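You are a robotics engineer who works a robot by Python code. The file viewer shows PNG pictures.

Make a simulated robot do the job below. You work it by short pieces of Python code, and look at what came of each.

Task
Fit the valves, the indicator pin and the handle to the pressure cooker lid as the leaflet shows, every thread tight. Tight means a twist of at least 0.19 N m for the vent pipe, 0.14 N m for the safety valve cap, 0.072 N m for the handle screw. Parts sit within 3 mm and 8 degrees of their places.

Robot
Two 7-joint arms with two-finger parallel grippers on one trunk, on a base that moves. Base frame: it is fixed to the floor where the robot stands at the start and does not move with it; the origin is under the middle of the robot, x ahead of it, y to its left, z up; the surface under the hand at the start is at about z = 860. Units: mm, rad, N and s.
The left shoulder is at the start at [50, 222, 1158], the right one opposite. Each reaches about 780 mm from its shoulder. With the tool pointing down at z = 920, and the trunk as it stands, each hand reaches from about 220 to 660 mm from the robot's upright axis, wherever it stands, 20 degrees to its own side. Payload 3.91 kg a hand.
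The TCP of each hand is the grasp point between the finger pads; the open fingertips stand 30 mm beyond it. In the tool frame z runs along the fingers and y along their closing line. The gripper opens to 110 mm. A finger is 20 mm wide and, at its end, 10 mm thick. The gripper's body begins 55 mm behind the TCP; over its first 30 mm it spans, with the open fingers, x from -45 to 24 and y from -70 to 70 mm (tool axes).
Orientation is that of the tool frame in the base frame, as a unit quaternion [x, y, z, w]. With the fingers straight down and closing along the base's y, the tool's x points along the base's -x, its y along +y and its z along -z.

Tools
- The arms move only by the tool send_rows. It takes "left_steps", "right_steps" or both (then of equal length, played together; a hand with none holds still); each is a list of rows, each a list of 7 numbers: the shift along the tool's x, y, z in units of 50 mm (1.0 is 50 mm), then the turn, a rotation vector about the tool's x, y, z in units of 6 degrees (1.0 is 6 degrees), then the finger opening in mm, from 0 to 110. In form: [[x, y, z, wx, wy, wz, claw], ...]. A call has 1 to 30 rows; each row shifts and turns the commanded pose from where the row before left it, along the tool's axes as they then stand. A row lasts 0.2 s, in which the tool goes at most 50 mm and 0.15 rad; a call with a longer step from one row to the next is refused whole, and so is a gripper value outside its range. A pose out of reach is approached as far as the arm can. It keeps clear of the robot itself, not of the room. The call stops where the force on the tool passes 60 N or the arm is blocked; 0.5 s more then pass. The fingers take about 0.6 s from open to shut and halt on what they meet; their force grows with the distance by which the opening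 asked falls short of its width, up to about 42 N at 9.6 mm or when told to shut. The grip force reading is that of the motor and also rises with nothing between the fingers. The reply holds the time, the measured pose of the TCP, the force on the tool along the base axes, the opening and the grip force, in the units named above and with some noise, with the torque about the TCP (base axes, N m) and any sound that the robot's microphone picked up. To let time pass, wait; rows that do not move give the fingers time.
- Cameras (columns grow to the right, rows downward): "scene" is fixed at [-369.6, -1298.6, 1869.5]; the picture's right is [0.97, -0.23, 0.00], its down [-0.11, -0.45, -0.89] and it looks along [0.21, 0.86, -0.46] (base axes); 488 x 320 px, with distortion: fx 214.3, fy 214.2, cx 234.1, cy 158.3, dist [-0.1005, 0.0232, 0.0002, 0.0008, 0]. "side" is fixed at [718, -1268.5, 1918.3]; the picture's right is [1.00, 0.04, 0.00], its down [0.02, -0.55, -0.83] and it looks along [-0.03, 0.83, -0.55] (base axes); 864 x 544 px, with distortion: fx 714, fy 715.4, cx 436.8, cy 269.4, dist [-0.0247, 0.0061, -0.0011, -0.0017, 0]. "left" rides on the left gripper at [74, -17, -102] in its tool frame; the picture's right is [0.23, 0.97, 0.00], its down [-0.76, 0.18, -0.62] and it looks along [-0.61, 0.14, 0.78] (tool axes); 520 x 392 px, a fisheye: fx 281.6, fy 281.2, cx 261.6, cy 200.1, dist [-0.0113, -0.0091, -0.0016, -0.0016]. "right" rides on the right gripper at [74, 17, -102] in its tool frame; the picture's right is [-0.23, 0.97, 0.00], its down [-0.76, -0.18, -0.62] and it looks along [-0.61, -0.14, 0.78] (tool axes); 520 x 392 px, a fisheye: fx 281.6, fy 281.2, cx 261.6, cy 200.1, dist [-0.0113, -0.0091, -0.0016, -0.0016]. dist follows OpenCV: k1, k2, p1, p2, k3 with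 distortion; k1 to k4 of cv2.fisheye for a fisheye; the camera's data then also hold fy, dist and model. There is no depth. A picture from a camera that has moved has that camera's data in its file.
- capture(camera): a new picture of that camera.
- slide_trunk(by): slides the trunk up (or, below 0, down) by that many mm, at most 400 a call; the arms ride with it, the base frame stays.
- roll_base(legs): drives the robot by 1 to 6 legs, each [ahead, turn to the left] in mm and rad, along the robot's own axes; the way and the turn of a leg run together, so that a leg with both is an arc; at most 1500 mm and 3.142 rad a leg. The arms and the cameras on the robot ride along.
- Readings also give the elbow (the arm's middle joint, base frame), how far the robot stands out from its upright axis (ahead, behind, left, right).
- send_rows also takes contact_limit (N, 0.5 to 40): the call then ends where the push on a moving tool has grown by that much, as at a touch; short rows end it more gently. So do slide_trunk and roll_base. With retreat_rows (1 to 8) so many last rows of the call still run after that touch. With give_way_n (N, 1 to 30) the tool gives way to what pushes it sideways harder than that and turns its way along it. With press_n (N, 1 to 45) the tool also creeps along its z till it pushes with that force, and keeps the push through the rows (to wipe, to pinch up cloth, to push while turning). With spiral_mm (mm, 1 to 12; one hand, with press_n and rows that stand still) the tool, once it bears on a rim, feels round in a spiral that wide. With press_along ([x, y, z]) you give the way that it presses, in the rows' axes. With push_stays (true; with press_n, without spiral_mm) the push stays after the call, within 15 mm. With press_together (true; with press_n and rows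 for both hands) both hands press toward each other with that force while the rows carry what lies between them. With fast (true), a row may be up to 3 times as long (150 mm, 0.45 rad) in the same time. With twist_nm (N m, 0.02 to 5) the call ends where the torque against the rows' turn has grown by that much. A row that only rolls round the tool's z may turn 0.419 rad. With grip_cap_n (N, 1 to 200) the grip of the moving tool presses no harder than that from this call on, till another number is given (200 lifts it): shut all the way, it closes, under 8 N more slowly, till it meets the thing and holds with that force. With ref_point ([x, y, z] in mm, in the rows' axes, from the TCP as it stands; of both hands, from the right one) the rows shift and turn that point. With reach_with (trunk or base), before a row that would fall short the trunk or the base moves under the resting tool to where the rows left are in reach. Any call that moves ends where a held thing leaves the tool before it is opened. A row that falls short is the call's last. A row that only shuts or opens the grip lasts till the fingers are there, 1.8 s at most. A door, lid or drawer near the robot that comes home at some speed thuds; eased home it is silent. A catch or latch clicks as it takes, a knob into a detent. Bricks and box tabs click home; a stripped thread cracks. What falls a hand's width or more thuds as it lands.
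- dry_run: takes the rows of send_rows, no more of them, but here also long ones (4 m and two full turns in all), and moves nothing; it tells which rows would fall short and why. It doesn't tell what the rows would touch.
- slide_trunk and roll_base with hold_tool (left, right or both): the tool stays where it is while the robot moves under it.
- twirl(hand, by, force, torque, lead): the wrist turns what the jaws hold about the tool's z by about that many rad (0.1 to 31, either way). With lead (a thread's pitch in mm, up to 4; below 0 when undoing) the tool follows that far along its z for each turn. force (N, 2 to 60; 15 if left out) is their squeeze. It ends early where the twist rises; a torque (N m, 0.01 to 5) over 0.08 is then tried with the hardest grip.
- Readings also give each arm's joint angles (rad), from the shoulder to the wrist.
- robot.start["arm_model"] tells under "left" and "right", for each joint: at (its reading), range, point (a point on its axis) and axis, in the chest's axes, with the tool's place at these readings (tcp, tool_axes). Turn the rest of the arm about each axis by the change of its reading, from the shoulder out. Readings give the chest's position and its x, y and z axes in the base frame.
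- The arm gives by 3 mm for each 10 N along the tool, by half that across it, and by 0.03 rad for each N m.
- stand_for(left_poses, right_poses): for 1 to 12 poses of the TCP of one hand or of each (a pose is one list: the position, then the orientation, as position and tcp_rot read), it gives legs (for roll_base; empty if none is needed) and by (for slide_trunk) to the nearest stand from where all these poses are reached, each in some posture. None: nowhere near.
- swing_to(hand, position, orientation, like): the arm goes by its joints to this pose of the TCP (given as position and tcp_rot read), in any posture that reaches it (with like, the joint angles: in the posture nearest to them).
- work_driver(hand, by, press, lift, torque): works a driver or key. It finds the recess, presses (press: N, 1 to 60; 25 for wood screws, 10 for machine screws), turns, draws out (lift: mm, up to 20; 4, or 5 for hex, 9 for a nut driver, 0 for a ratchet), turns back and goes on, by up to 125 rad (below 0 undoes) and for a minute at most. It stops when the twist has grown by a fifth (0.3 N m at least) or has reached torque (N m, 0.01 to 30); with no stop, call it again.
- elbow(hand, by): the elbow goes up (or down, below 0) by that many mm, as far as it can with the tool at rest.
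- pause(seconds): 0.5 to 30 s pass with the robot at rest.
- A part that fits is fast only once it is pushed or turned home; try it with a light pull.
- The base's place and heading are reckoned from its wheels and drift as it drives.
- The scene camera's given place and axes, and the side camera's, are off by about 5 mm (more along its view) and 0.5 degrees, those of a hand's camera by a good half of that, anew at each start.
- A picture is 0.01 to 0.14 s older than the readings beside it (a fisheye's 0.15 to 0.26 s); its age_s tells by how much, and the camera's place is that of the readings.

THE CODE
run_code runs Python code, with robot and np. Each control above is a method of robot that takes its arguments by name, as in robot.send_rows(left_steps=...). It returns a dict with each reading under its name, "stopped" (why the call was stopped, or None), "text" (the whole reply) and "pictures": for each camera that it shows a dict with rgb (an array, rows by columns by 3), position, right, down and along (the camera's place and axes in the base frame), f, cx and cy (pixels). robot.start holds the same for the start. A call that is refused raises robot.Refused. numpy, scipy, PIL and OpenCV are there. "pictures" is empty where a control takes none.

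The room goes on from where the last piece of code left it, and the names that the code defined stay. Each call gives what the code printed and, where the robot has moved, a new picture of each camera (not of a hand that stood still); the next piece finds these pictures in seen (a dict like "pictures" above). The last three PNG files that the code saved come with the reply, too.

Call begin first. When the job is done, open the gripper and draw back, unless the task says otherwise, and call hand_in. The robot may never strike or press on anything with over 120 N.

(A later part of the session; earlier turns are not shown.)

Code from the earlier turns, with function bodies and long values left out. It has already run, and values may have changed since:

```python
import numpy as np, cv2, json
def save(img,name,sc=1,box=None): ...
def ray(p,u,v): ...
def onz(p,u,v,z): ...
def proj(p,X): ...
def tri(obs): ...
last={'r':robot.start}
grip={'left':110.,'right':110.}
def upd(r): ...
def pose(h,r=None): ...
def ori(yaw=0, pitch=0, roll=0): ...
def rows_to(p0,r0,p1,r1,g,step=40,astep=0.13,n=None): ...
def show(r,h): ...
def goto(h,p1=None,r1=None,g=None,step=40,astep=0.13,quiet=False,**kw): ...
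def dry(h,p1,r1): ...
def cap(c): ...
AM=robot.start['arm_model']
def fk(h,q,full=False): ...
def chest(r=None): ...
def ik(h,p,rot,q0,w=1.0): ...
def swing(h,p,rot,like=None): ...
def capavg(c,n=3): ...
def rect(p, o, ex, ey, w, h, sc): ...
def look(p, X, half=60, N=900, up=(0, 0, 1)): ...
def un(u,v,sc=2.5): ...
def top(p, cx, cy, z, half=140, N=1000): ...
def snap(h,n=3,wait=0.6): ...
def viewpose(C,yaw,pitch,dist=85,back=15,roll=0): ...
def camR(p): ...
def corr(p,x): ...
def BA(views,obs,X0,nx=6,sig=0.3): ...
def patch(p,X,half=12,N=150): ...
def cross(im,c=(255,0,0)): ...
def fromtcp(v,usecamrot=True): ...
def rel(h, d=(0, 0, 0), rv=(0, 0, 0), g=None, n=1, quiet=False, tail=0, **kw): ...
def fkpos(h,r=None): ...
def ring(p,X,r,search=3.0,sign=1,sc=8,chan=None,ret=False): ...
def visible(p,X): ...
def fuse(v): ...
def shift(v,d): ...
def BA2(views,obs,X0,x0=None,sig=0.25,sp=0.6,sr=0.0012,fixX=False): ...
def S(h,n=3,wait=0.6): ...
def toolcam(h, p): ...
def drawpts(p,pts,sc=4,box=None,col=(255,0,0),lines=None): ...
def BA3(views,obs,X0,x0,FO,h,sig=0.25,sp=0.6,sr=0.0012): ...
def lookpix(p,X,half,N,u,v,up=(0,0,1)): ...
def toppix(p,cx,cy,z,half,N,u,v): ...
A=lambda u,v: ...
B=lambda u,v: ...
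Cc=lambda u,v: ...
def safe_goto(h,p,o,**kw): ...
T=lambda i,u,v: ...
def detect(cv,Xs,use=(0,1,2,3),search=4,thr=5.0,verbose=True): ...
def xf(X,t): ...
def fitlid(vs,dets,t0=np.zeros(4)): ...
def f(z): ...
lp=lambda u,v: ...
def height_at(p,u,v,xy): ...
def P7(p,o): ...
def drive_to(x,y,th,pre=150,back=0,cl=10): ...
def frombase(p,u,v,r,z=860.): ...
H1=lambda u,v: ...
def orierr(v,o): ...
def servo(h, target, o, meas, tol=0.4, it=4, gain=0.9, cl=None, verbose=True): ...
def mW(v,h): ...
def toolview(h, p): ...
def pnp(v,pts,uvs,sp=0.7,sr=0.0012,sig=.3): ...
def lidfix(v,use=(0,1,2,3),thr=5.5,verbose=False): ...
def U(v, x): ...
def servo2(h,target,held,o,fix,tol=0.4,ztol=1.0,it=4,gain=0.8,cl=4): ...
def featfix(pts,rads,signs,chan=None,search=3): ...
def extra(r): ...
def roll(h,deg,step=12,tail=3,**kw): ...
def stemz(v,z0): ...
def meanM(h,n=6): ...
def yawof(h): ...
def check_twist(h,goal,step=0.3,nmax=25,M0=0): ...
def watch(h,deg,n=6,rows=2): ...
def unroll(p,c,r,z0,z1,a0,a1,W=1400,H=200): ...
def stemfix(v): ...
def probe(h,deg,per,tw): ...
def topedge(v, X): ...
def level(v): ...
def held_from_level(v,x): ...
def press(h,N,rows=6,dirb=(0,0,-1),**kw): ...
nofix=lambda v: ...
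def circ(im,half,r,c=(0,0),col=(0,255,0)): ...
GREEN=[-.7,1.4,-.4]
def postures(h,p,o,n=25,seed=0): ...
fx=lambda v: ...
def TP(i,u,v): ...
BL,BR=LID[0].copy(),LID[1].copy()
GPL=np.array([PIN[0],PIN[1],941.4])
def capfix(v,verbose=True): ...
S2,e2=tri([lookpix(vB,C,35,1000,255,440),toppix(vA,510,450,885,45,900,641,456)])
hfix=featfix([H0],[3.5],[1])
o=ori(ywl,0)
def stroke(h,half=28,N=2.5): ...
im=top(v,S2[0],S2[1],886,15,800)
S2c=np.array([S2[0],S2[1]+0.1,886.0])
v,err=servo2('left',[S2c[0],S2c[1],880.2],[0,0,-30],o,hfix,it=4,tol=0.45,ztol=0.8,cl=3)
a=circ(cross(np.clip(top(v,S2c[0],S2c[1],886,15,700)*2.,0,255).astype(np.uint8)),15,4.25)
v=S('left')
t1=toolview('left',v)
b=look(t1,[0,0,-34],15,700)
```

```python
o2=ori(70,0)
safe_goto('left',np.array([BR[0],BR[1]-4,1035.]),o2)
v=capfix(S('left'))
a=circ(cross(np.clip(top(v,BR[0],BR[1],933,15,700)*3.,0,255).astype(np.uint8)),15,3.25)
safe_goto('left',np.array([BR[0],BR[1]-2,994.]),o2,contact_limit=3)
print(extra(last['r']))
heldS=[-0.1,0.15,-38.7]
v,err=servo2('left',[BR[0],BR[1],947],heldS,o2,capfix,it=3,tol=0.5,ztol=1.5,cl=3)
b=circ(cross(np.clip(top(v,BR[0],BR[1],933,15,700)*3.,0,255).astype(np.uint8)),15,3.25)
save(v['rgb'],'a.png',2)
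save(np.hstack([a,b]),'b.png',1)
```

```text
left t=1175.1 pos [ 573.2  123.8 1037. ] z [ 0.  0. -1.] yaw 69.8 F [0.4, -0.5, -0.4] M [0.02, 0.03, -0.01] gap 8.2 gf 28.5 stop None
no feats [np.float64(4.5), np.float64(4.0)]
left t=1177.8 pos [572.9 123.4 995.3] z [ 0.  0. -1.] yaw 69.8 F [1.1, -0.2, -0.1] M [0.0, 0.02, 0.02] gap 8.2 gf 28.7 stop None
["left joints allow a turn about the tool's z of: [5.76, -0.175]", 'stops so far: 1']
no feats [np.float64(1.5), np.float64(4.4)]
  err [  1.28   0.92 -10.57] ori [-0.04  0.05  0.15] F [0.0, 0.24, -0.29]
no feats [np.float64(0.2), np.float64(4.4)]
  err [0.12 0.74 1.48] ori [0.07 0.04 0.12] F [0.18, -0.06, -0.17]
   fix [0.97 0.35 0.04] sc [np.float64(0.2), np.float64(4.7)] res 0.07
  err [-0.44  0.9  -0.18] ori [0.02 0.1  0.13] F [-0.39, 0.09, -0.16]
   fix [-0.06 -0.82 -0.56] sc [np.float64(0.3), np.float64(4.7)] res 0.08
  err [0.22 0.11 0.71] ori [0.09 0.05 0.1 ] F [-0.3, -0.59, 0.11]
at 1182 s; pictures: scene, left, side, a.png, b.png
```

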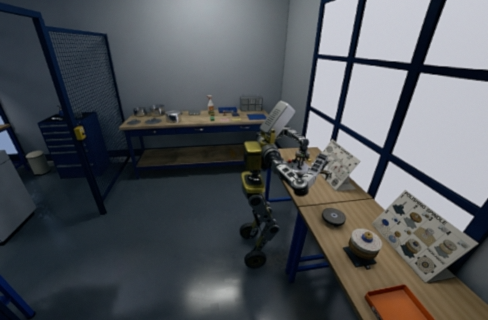

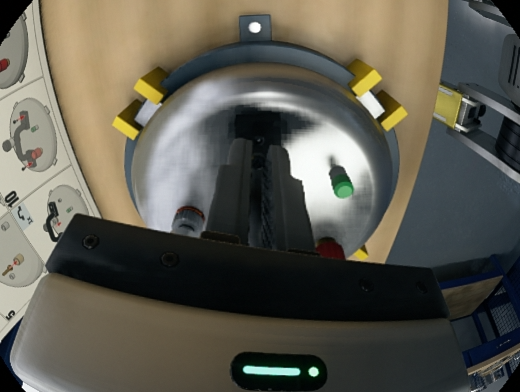

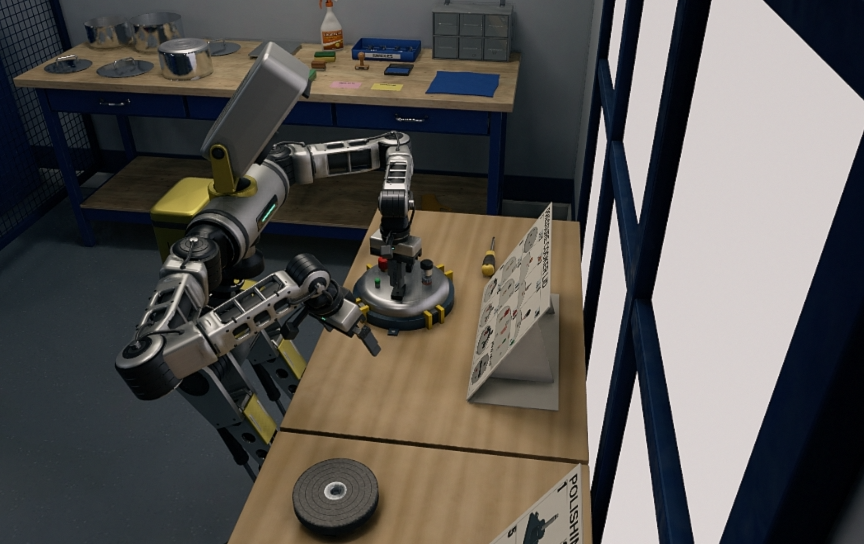

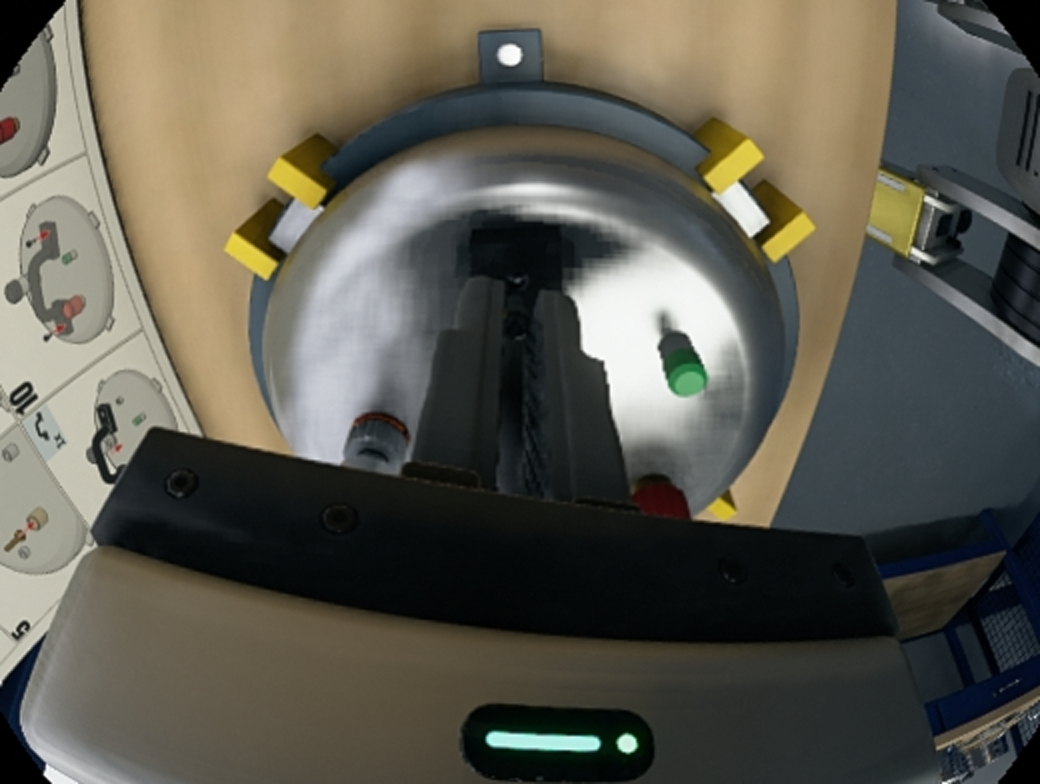

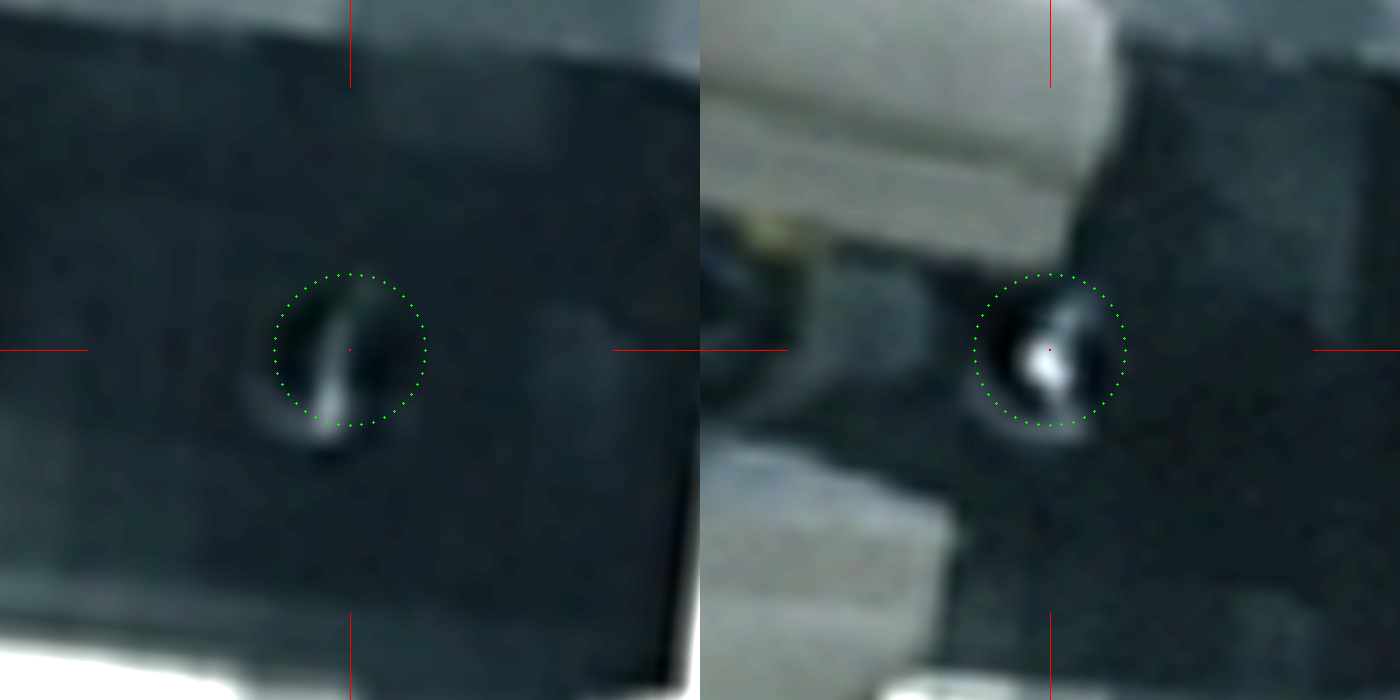

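```python
def pinfix(v):
    X_=np.array(GPL); Y,sc=ring(v,X_,7,sign=-1,chan=GREEN,search=3)
    if sc<3.8: print('no feat',sc); return v
    w,d,res=pnp(v,np.array([X_]),[proj(v,Y)[0]],sp=.8); print('   fix',d[:3],'sc %.1f'%sc); return w
rel('left',[0,0,-8],n=4,contact_limit=3)
v,err=servo2('left',[BR[0]-0.15,BR[1],937],heldS,o2,pinfix,it=4,tol=0.45,ztol=1.5,cl=3)
a=np.clip(top(v,BR[0],BR[1],933,15,700).astype(float)*3,0,255).astype(np.uint8)
r=rel('left',[0,0,-12],n=12,contact_limit=2.5)
v=pinfix(S('left')); print('tip',v['T']+U(v,heldS),last['r']['left_mean force'],extra(r))
b=np.clip(top(v,BR[0],BR[1],933,15,700).astype(float)*3,0,255).astype(np.uint8)
save(np.hstack([circ(cross(a),15,3.25),circ(cross(b),15,3.25)]),'b.png',1)
```

```text
left t=1183.5 pos [573.1 125.2 977.2] z [ 0. -0. -1.] yaw 69.8 F [-0.2, -0.4, 0.2] M [-0.03, -0.04, 0.0] gap 8.2 gf 28.5 stop None
   fix [ 0.32 -0.12 -0.19] sc 4.5
  err [-0.06 -0.46 -2.16] ori [0.   0.06 0.1 ] F [0.45, 0.31, 0.14]
   fix [ 0.86 -0.04 -0.25] sc 4.7
  err [-0.24 -0.39  0.09] ori [0.   0.1  0.14] F [-0.14, 0.03, 0.3]
   fix [-0.18 -0.25 -0.15] sc 4.8
  err [ 0.82  0.64 -1.09] ori [-0.02  0.08  0.19] F [-0.07, 0.21, -0.27]
   fix [ 0.99 -0.11 -0.34] sc 4.7
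  err [-1.06  0.47 -0.13] ori [0.05 0.11 0.18] F [0.14, -0.07, 0.36]
   fix [ 0.8  -0.67 -0.83] sc 4.6
  err [0.12 0.13 0.14] ori [-0.01  0.07  0.09] F [0.21, 0.22, -0.18]
left t=1191.8 pos [573.5 126.1 964.9] z [ 0.  0. -1.] yaw 69.8 F [-0.9, 0.5, 0.9] M [-0.01, 0.01, -0.03] gap 8.2 gf 28.4 stop stopped in row 12 (left hand): the force on the tool changed by as much as was asked; the commanded pose now lies on the row's line, as far along as the tool got
   fix [ 0.35 -0.72 -0.81] sc 5.3
tip [573.57 125.37 925.38] [-0.08, -0.11, 0.51] ["left joints allow a turn about the tool's z of: [5.76, -0.175]", 'stops so far: 1', "stopped in row 12 (left hand): the force on the tool changed by as much as was asked; the commanded pose now lies on the row's line, as far along as the tool got"]
at 1192 s; pictures: scene, left, side, b.png
```

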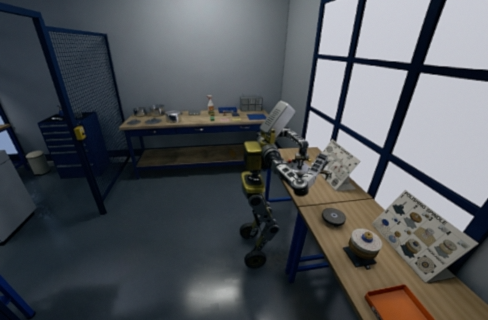

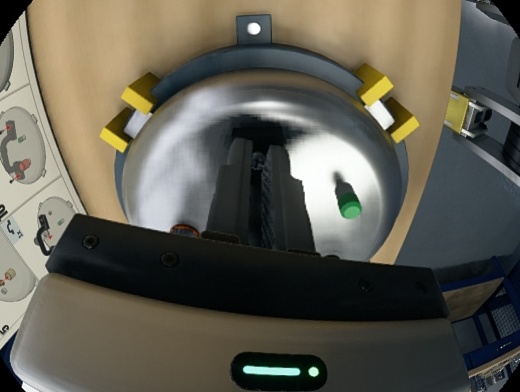

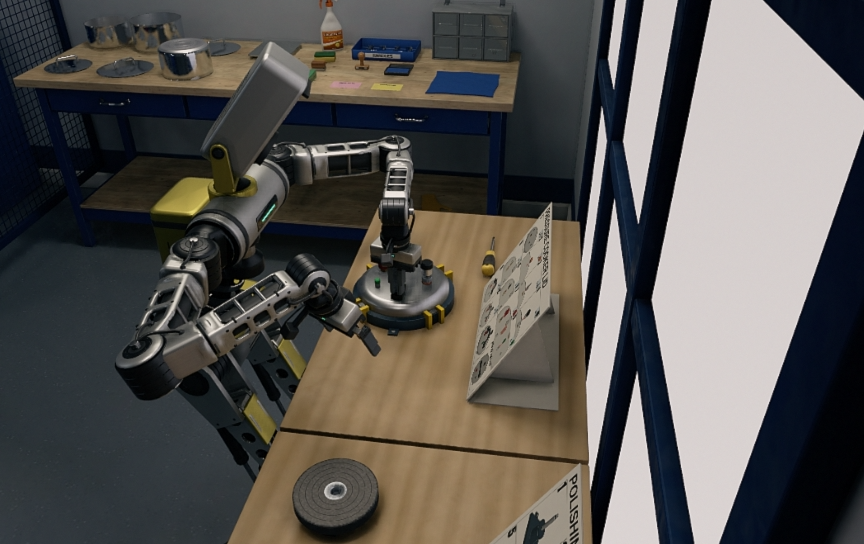

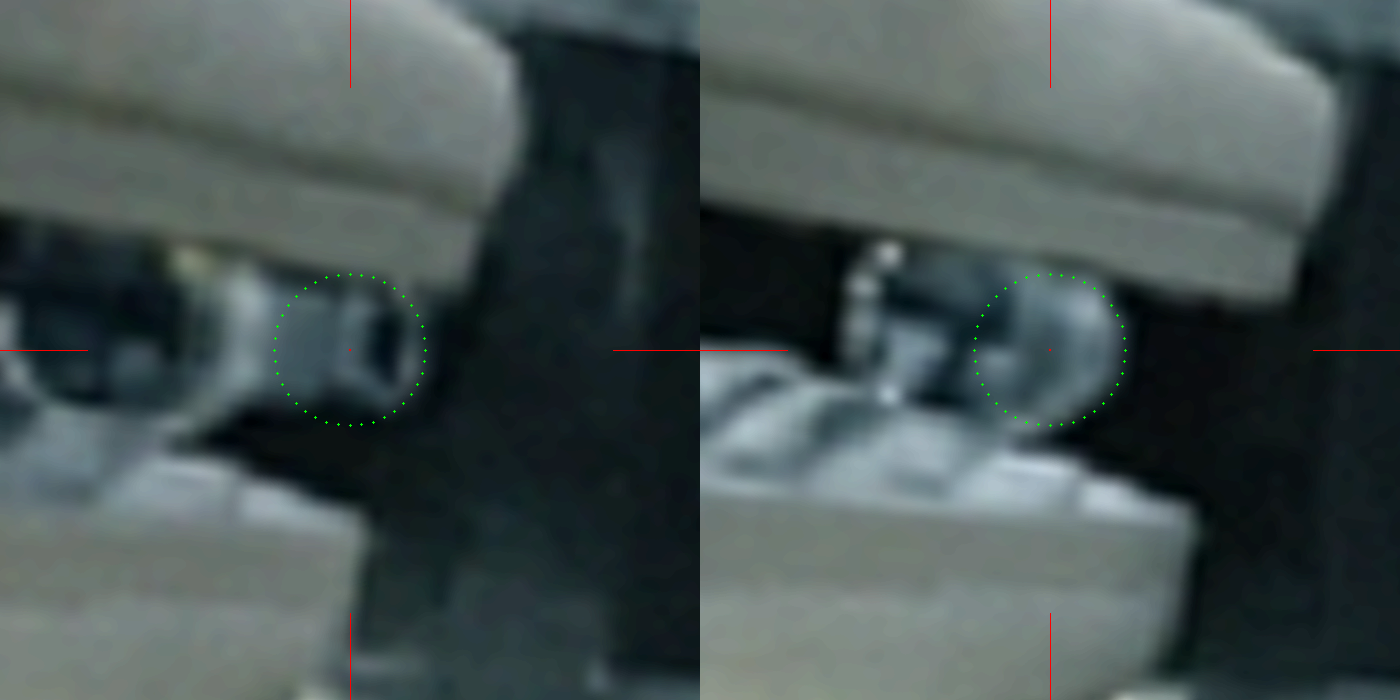

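```python
r=press('left',3,6)
roll('left',-6,step=6,press_n=3)
roll('left',25,step=8,press_n=3)
for i in range(7):
    if not stroke('left',half=12.5,N=2.5): break
```

```text
left t=1193.8 pos [573.5 126.1 964.9] z [ 0. -0. -1.] yaw 69.9 F [-0.7, 0.4, 3.5] M [0.03, -0.02, -0.04] gap 8.2 gf 28.4 stop None
   meanF [-0.42, 0.39, 3.06] []
left t=1194.9 pos [573.5 126.  964.8] z [-0. -0. -1.] yaw 75.9 F [-0.6, -0.2, 4.8] M [0.01, -0.01, -0.04] gap 8.2 gf 29.1 stop None
   meanF [-0.34, 0.28, 3.0] ["left joints allow a turn about the tool's z of: [5.76, -0.175]", 'stops so far: 1']
left t=1196.5 pos [573.6 126.  964.8] z [-0.  0. -1.] yaw 51.2 F [-0.3, -0.7, 2.2] M [-0.02, 0.01, -0.02] gap 8.2 gf 28.6 stop None
   meanF [0.09, -0.22, 2.42] ["left joints allow a turn about the tool's z of: [5.411, -0.524]", 'stops so far: 1']
left t=1198.5 pos [573.6 126.3 962.5] z [ 0. -0. -1.] yaw 52.1 F [0.1, 0.2, 0.0] M [0.0, 0.0, -0.01] gap 15.0 gf 0.0 stop stopped in row 2 (left hand): the force on the tool changed by as much as was asked; the commanded pose now lies on the row's line, as far along as the tool got
at 1198 s; pictures: scene, left, side
```

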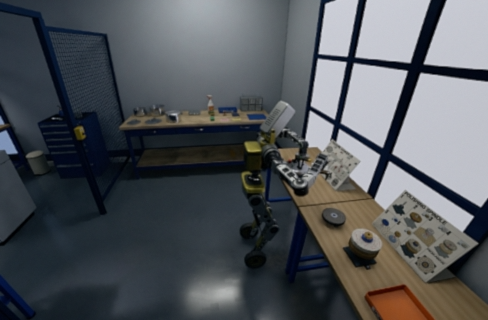

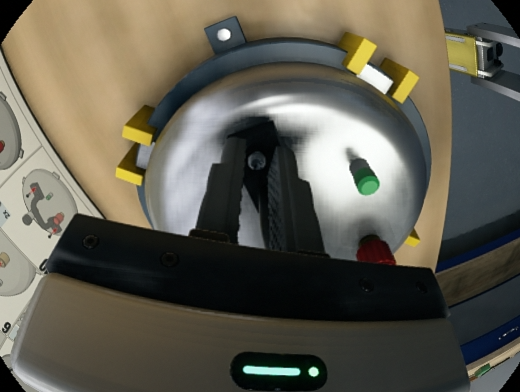

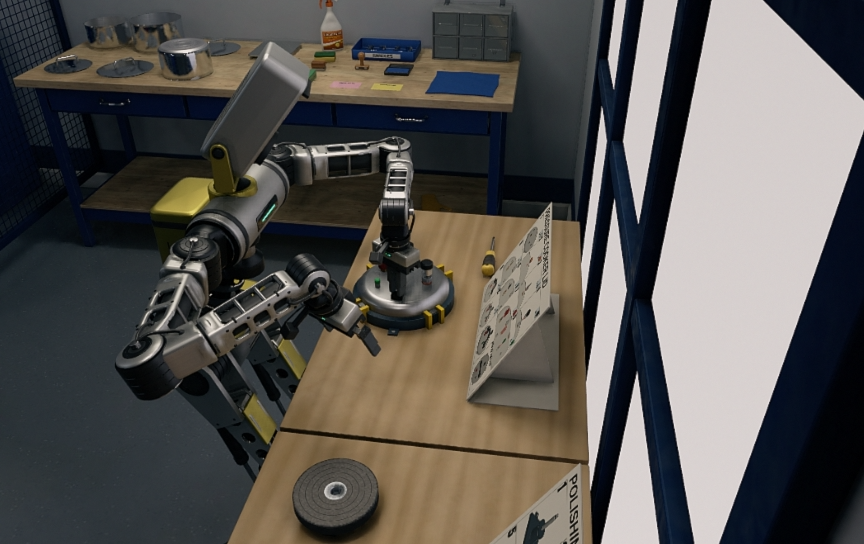

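```python
def stroke2(h,y0,y1,z=965.0,N=2.5):
    rel(h,[0,0,N*0.35],g=15,tail=3,quiet=True)
    dz=z-pose(h)[0][2]
    if abs(dz)>0.9: rel(h,[0,0,dz],n=1,tail=1,quiet=True)
    d=yawof(h)-y0
    n=max(1,int(np.ceil(abs(d)/8)))
    r=upd(robot.send_rows(**{h+'_steps':[[0,0,0,0,0,d/n/6,grip[h]]]*n},contact_limit=3.5)); 
    if r['stopped']: show(r,h); return False
    rel(h,g=0,tail=4,quiet=True,grip_cap_n=20)
    F0=last['r'][h+'_mean force']; d=yawof(h)-y1
    rows=[[0,0,0,0,0,d/n/6,grip[h]]]*n+[[0,0,0,0,0,0,grip[h]]]*2
    r=upd(robot.send_rows(**{h+'_steps':rows},press_n=N)); show(r,h); print('   F at grip',F0,'turn %.0f'%d)
    return not r['stopped']
for i in range(7):
    if not stroke2('left',77,52): break
```

```text
left t=1203.6 pos [574.2 125.6 963. ] z [ 0. -0. -1.] yaw 51.8 F [-0.4, 0.1, 3.0] M [0.02, 0.02, 0.04] gap 7.7 gf 31.1 stop None
   F at grip [-0.31, 0.11, 0.23] turn 25
left t=1209.3 pos [573.5 125.1 965.6] z [ 0.  0. -1.] yaw 51.7 F [0.3, -0.3, 2.8] M [0.01, 0.0, 0.02] gap 7.7 gf 31.4 stop None
   F at grip [-0.28, -0.03, 0.3] turn 25
left t=1214.7 pos [573.9 123.9 964. ] z [-0.  0. -1.] yaw 52.0 F [-2.5, 1.2, 1.9] M [0.03, 0.05, 0.02] gap 8.1 gf 30.7 stop None
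   F at grip [-1.49, 0.41, 0.24] turn 25
left t=1220.7 pos [573.8 125.3 964.8] z [ 0. -0. -1.] yaw 52.1 F [0.3, -0.1, 2.1] M [-0.01, 0.02, -0.01] gap 8.0 gf 29.7 stop None
   F at grip [-0.5, 0.33, -0.1] turn 25
left t=1226.1 pos [573.8 124.4 963.2] z [ 0. -0. -1.] yaw 52.0 F [-0.2, -0.2, 2.6] M [0.02, -0.01, 0.01] gap 7.8 gf 30.5 stop None
   F at grip [0.01, 0.11, 0.0] turn 25
left t=1231.8 pos [573.6 125.9 965.2] z [ 0.  0. -1.] yaw 51.8 F [0.0, -0.1, 2.5] M [0.01, 0.02, 0.02] gap 7.6 gf 29.6 stop None
   F at grip [0.13, 0.17, -0.01] turn 25
left t=1237.3 pos [573.3 125.8 964.9] z [-0. -0. -1.] yaw 52.0 F [0.4, 0.6, 2.3] M [-0.01, 0.01, -0.01] gap 7.9 gf 30.3 stop None
   F at grip [0.18, -0.05, -0.11] turn 25
at 1237 s; pictures: scene, left, side
```

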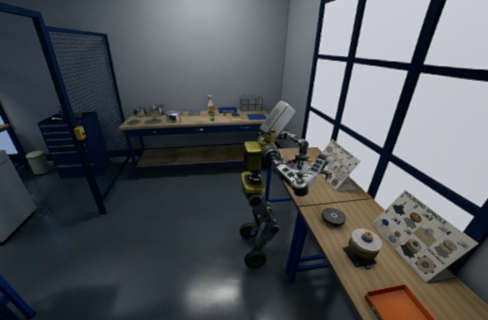

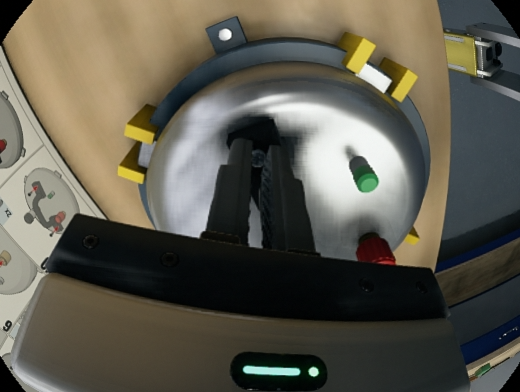

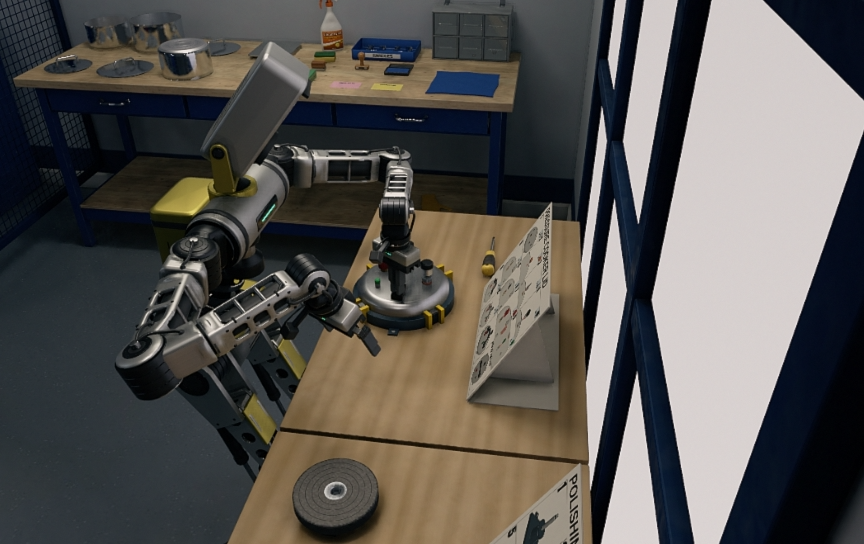

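```python
for i in range(4):
    r=rel('left',[0,0,0.6],n=1,tail=3); print(r['left_mean force'],r['left_position'])
    if r['left_mean force'][2]<-2.5: break
```

```text
left t=1238.2 pos [573.3 125.8 964.9] z [-0. -0. -1.] yaw 52.0 F [0.3, 0.5, 2.2] M [0.02, 0.01, -0.01] gap 7.9 gf 30.6 stop None
[0.31, -0.12, 2.2] [573.3, 125.8, 964.9]
left t=1239.1 pos [573.3 125.8 965. ] z [-0. -0. -1.] yaw 52.0 F [-0.6, 0.3, -0.3] M [0.01, 0.01, 0.02] gap 7.9 gf 31.3 stop None
[-0.04, -0.2, 0.13] [573.3, 125.8, 965.0]
left t=1240.0 pos [573.3 125.8 965. ] z [-0. -0. -1.] yaw 52.2 F [0.7, 0.2, -0.7] M [-0.03, -0.02, 0.01] gap 7.9 gf 31.1 stop None
[-0.03, -0.3, -0.07] [573.3, 125.8, 965.0]
left t=1240.9 pos [573.3 125.8 965. ] z [-0. -0. -1.] yaw 52.2 F [0.3, -0.7, 0.0] M [0.0, -0.02, 0.01] gap 7.9 gf 31.0 stop None
[0.3, -0.49, -0.13] [573.3, 125.8, 965.0]
at 1241 s; pictures: scene, side
```

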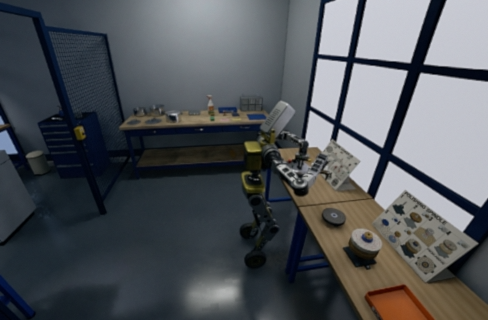

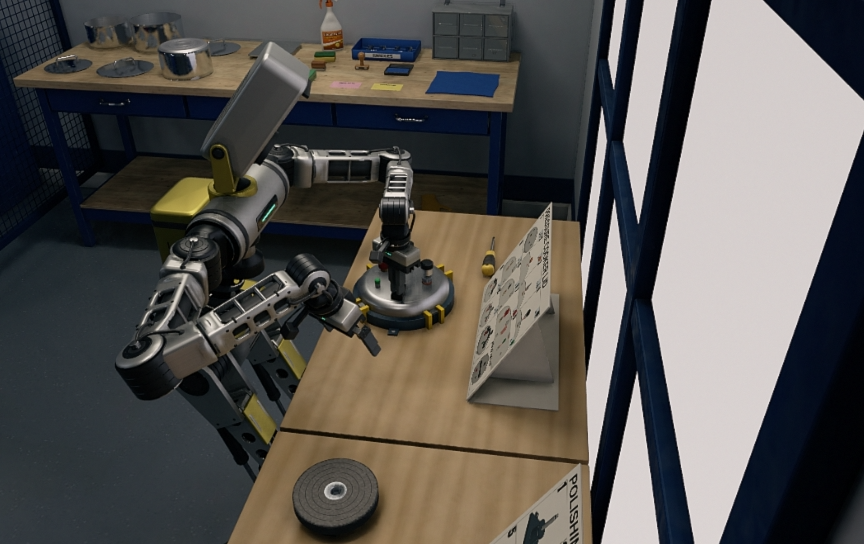

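```python
for i in range(3):
    r=rel('left',[0,0,0.7],n=1,tail=3); print(r['left_mean force'],r['left_position'])
    if r['left_mean force'][2]<-2 or r['left_position'][2]>966.3: break
```

```text
left t=1241.8 pos [573.3 125.8 965. ] z [-0. -0. -1.] yaw 52.2 F [0.4, -0.8, -2.5] M [0.03, 0.0, 0.02] gap 7.9 gf 30.7 stop None
[0.1, -0.2, -2.68] [573.3, 125.8, 965.0]
at 1242 s; pictures: scene, side
```

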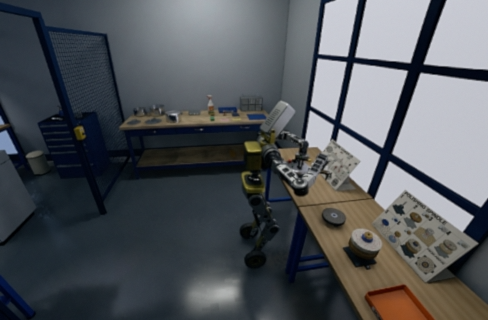

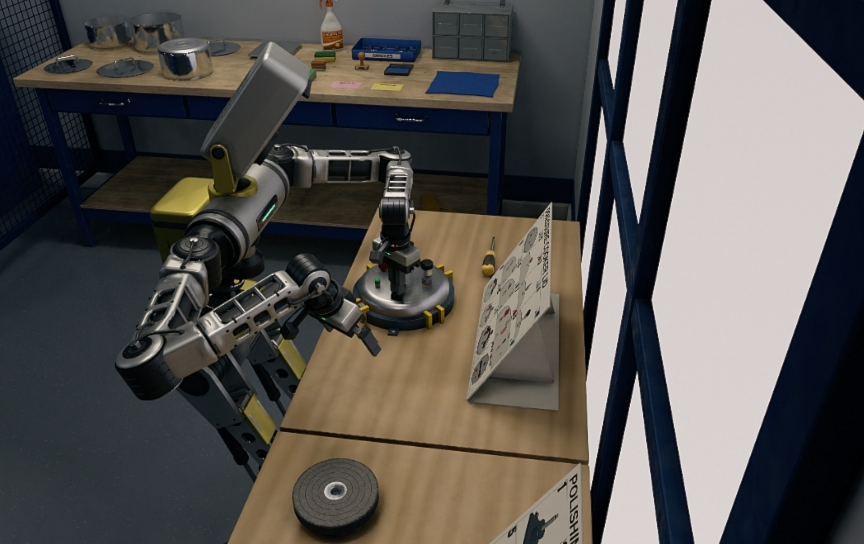

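```python
rel('left',[0,0,0],g=15,tail=4)
rel('left',[0,0,3],n=2,tail=1,quiet=True)
roll('left',-18,step=8,contact_limit=3.5)
rel('left',[0,0,15],g=22,n=3,contact_limit=3)
v=pinfix(S('left'))
b=np.clip(look(v,[BR[0],BR[1],936],15,700).astype(float)*2.5,0,255).astype(np.uint8)
a=np.clip(top(v,BR[0],BR[1],940,15,700).astype(float)*2.5,0,255).astype(np.uint8)
save(np.hstack([circ(cross(a),15,4.25),cross(b)]),'b.png',1)
rel('left',[0,-5,80],n=4,contact_limit=3)
safe_goto('left',np.array([600,280,1090.]),ori(-20,0),g=70)
safe_goto('left',np.array([720,400,1030.]),ori(-20,0))
print(extra(last['r']),last['r']['left_joint angles'])
vD=S('left')
save(top(vD,790,410,876,150,1000),'a.png',1)
```

```text
left t=1243.2 pos [574.2 124.2 965.8] z [-0. -0. -1.] yaw 52.2 F [0.1, -0.3, -0.2] M [0.0, 0.06, -0.01] gap 15.1 gf 0.1 stop None
left t=1245.3 pos [573.6 125.6 970.9] z [-0. -0. -1.] yaw 70.0 F [0.8, -0.7, 0.3] M [0.02, 0.01, -0.01] gap 15.1 gf 0.1 stop None
   meanF [0.26, 0.11, -0.15] ["left joints allow a turn about the tool's z of: [5.76, -0.175]", 'stops so far: 1']
left t=1246.3 pos [573.5 125.5 985.7] z [-0. -0. -1.] yaw 70.0 F [0.2, -0.7, 0.3] M [-0.01, 0.02, 0.04] gap 22.2 gf 0.1 stop None
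   fix [ 1.76  0.11 -0.21] sc 4.1
left t=1250.6 pos [ 573.5  119.9 1066.2] z [-0. -0. -1.] yaw 70.0 F [0.2, -0.1, -0.6] M [0.02, -0.01, 0.02] gap 22.2 gf 0.0 stop None
left t=1253.8 pos [ 599.2  280.5 1087.1] z [ 0.  0. -1.] yaw -19.8 F [0.7, 0.0, 0.1] M [-0.02, 0.02, 0.0] gap 69.4 gf 0.1 stop None
left t=1255.3 pos [ 720.1  399.9 1033.9] z [ 0. -0. -1.] yaw -20.4 F [0.4, -0.6, 0.3] M [0.04, 0.01, 0.03] gap 69.4 gf 0.1 stop None
["left joints allow a turn about the tool's z of: [3.142, -2.793]", 'stops so far: 1'] [1.559, 1.0, -1.347, 1.419, 1.534, -1.778, 0.168]
at 1256 s; pictures: scene, left, side, b.png, a.png
```

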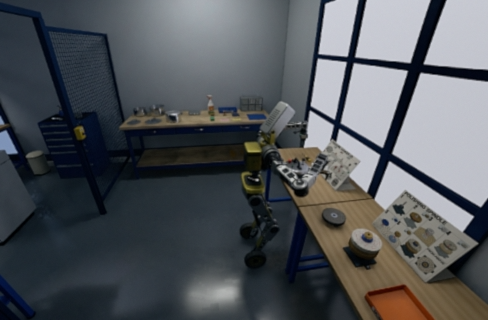

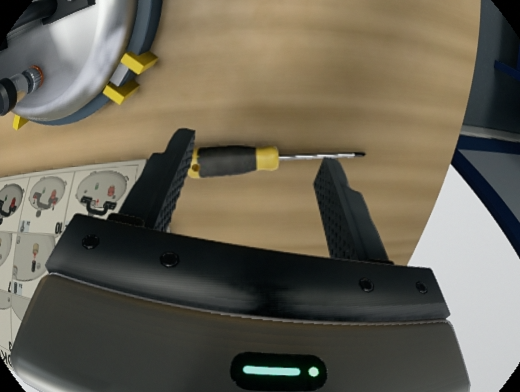

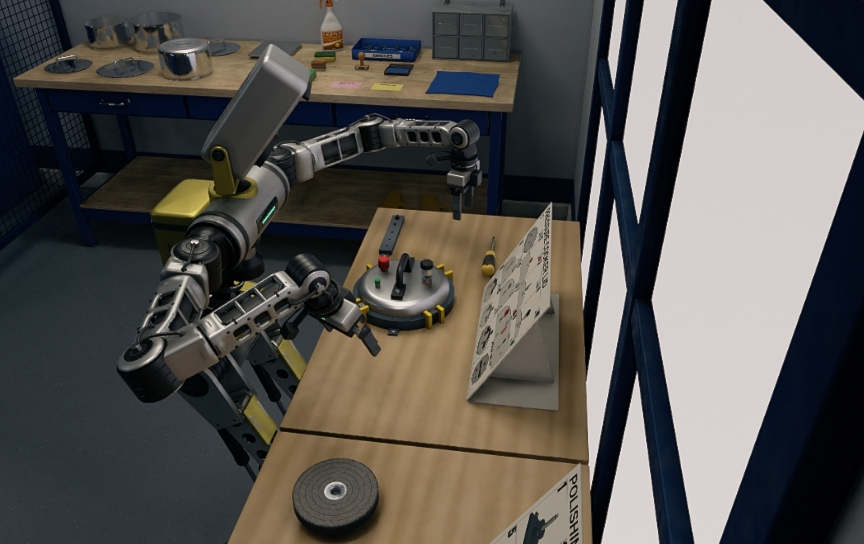

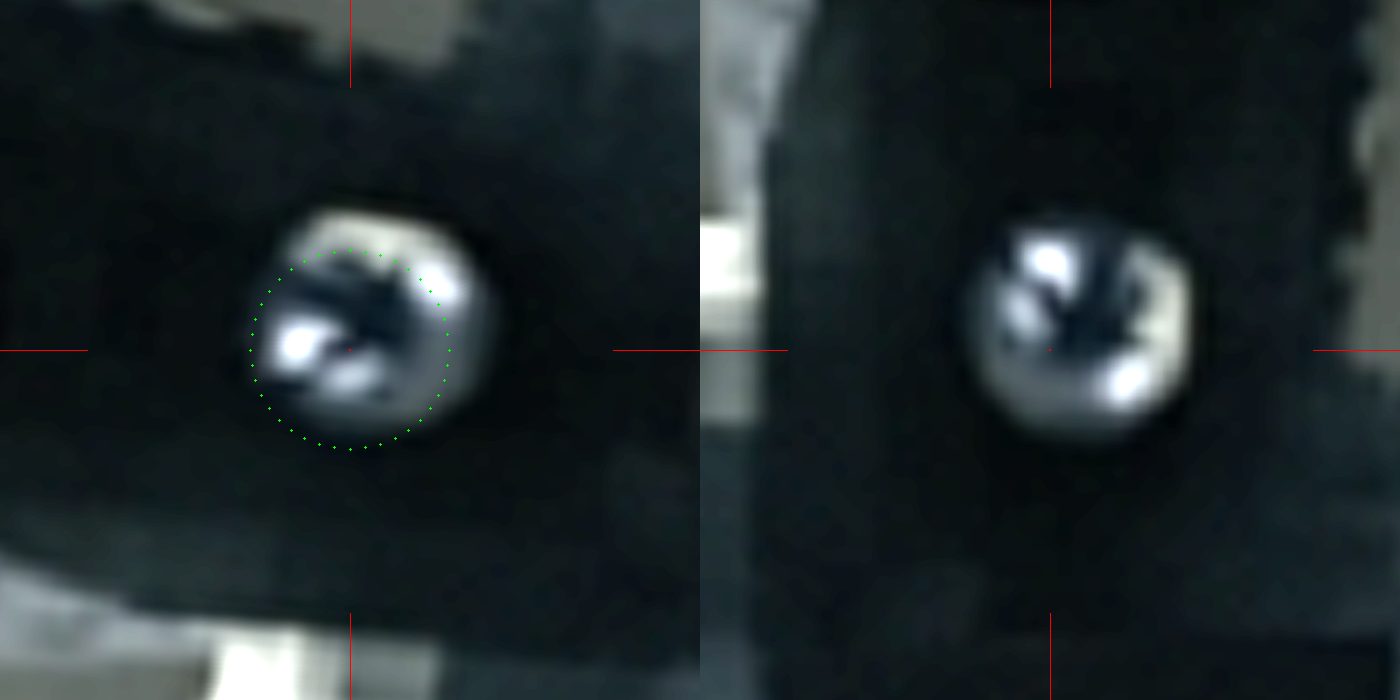

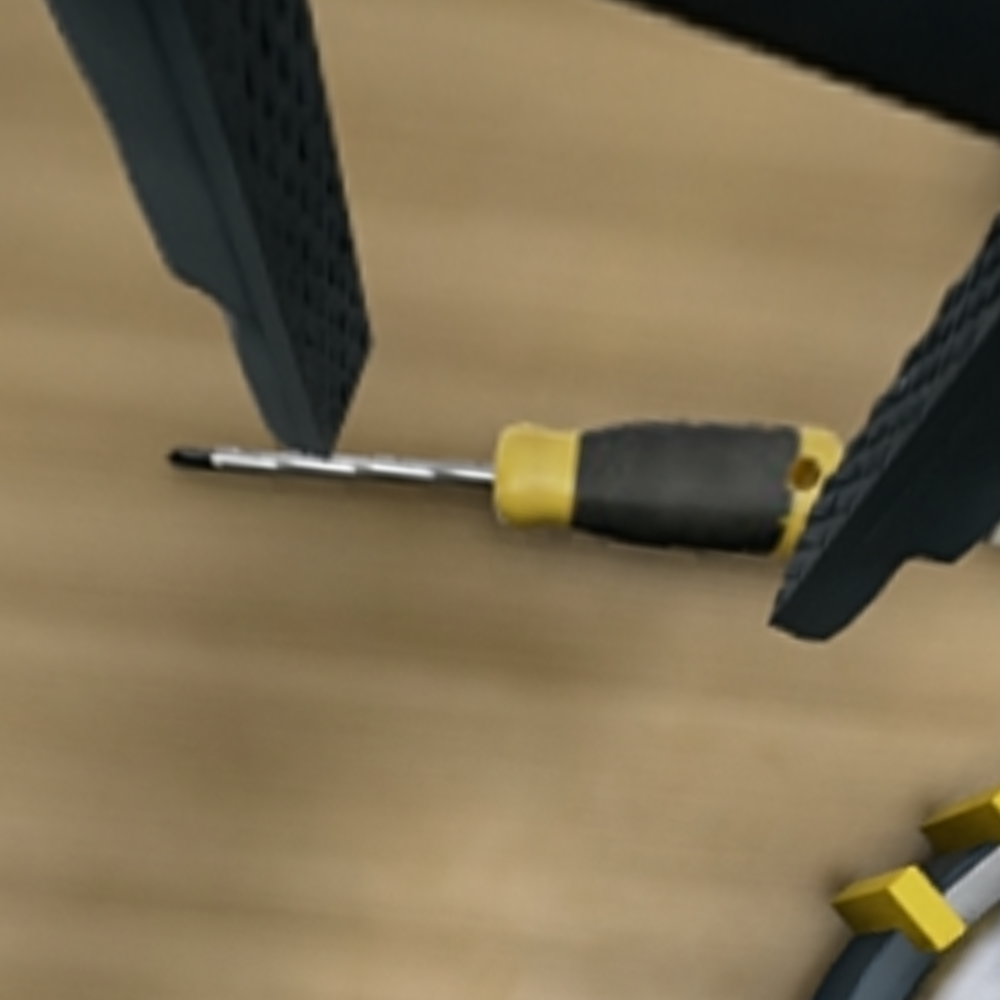

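```python
safe_goto('left',np.array([735,400,975.]),ori(-20,20),g=105)
vE=S('left')
save(look(vE,[795,385,876],110,1100),'a.png',1)
safe_goto('left',np.array([790,375,1000.]),ori(-95,0),g=90)
vF=S('left')
save(top(vF,797,410,877,125,1000),'b.png',1)
print(extra(last['r']),last['r']['left_joint angles'])
print(np.array(AM['left']['range']),np.array(AM['right']['range']))
print([k for k in last['r'] if not k.startswith(('left','right'))]); print(last['r']['text'])
```

```text
left t=1256.9 pos [736.  402.1 973.3] z [ 0.32 -0.12 -0.94] yaw -19.4 F [0.5, -0.9, 1.4] M [0.01, 0.0, -0.02] gap 104.4 gf 0.1 stop None
left t=1260.3 pos [789.  372.3 999. ] z [-0.01  0.   -1.  ] yaw -94.9 F [0.2, -0.1, -0.8] M [0.0, -0.02, 0.02] gap 89.7 gf 0.0 stop None
['stops so far: 1'] [1.553, 0.73, -1.415, 1.018, 1.485, -1.693, -1.264]
[[-1.15  2.97]
 [-0.4   2.57]
 [-2.57  2.57]
 [ 0.03  2.51]
 [-2.86  2.86]
 [-2.01  2.01]
 [-3.    3.  ]] [[-1.15  2.97]
 [-0.4   2.57]
 [-2.57  2.57]
 [ 0.03  2.51]
 [-2.86  2.86]
 [-2.01  2.01]
 [-3.    3.  ]]
['stopped', 'text', 'time', 'trunk travel left (down, up)', 'robot x, y, heading', 'stands out', 'chest position', 'chest axes', 'stops so far', 'pictures']
time: 1260.9
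left_position: [789.0, 372.4, 999.0]
left_tcp_rot: [0.736, 0.677, -0.002, -0.003]
left_force: [0.0, -0.1, 0.5]
left_mean force: [0.09, -0.38, 0.27]
left_moment: [-0.02, -0.03, -0.01]
left_finger_gap: 89.7
left_gripper_force: 0.1
left_joint angles: [1.553, 0.73, -1.415, 1.018, 1.485, -1.693, -1.264]
left_elbow: [515.6, 463.7, 1159.0]
right_position: [517.5, -201.7, 1068.9]
right_tcp_rot: [-0.45, 0.866, 0.1, 0.194]
right_force: [-0.2, 0.6, -0.2]
right_mean force: [0.02, -0.07, 0.13]
right_moment: [-0.01, 0.03, -0.01]
right_finger_gap: 110.0
right_gripper_force: 0.0
right_joint angles: [1.426, 1.415, -1.096, 2.211, 1.862, -1.421, -0.244]
right_elbow: [246.5, -432.9, 1157.2]
trunk travel left (down, up): [-400.0, 82.0]
robot x, y, heading: [189.2, 90.2, -0.104]
stands out: [625.0, 293.0, 468.0, 579.0]
chest position: [190.9, 91.1, 1158.3]
chest axes: [[0.9941, -0.1086, 0.0], [0.1086, 0.9941, 0.0], [0.0, 0.0, 1.0]]
stops so far: 1
at 1261 s; pictures: scene, left, side, a.png, b.png
```

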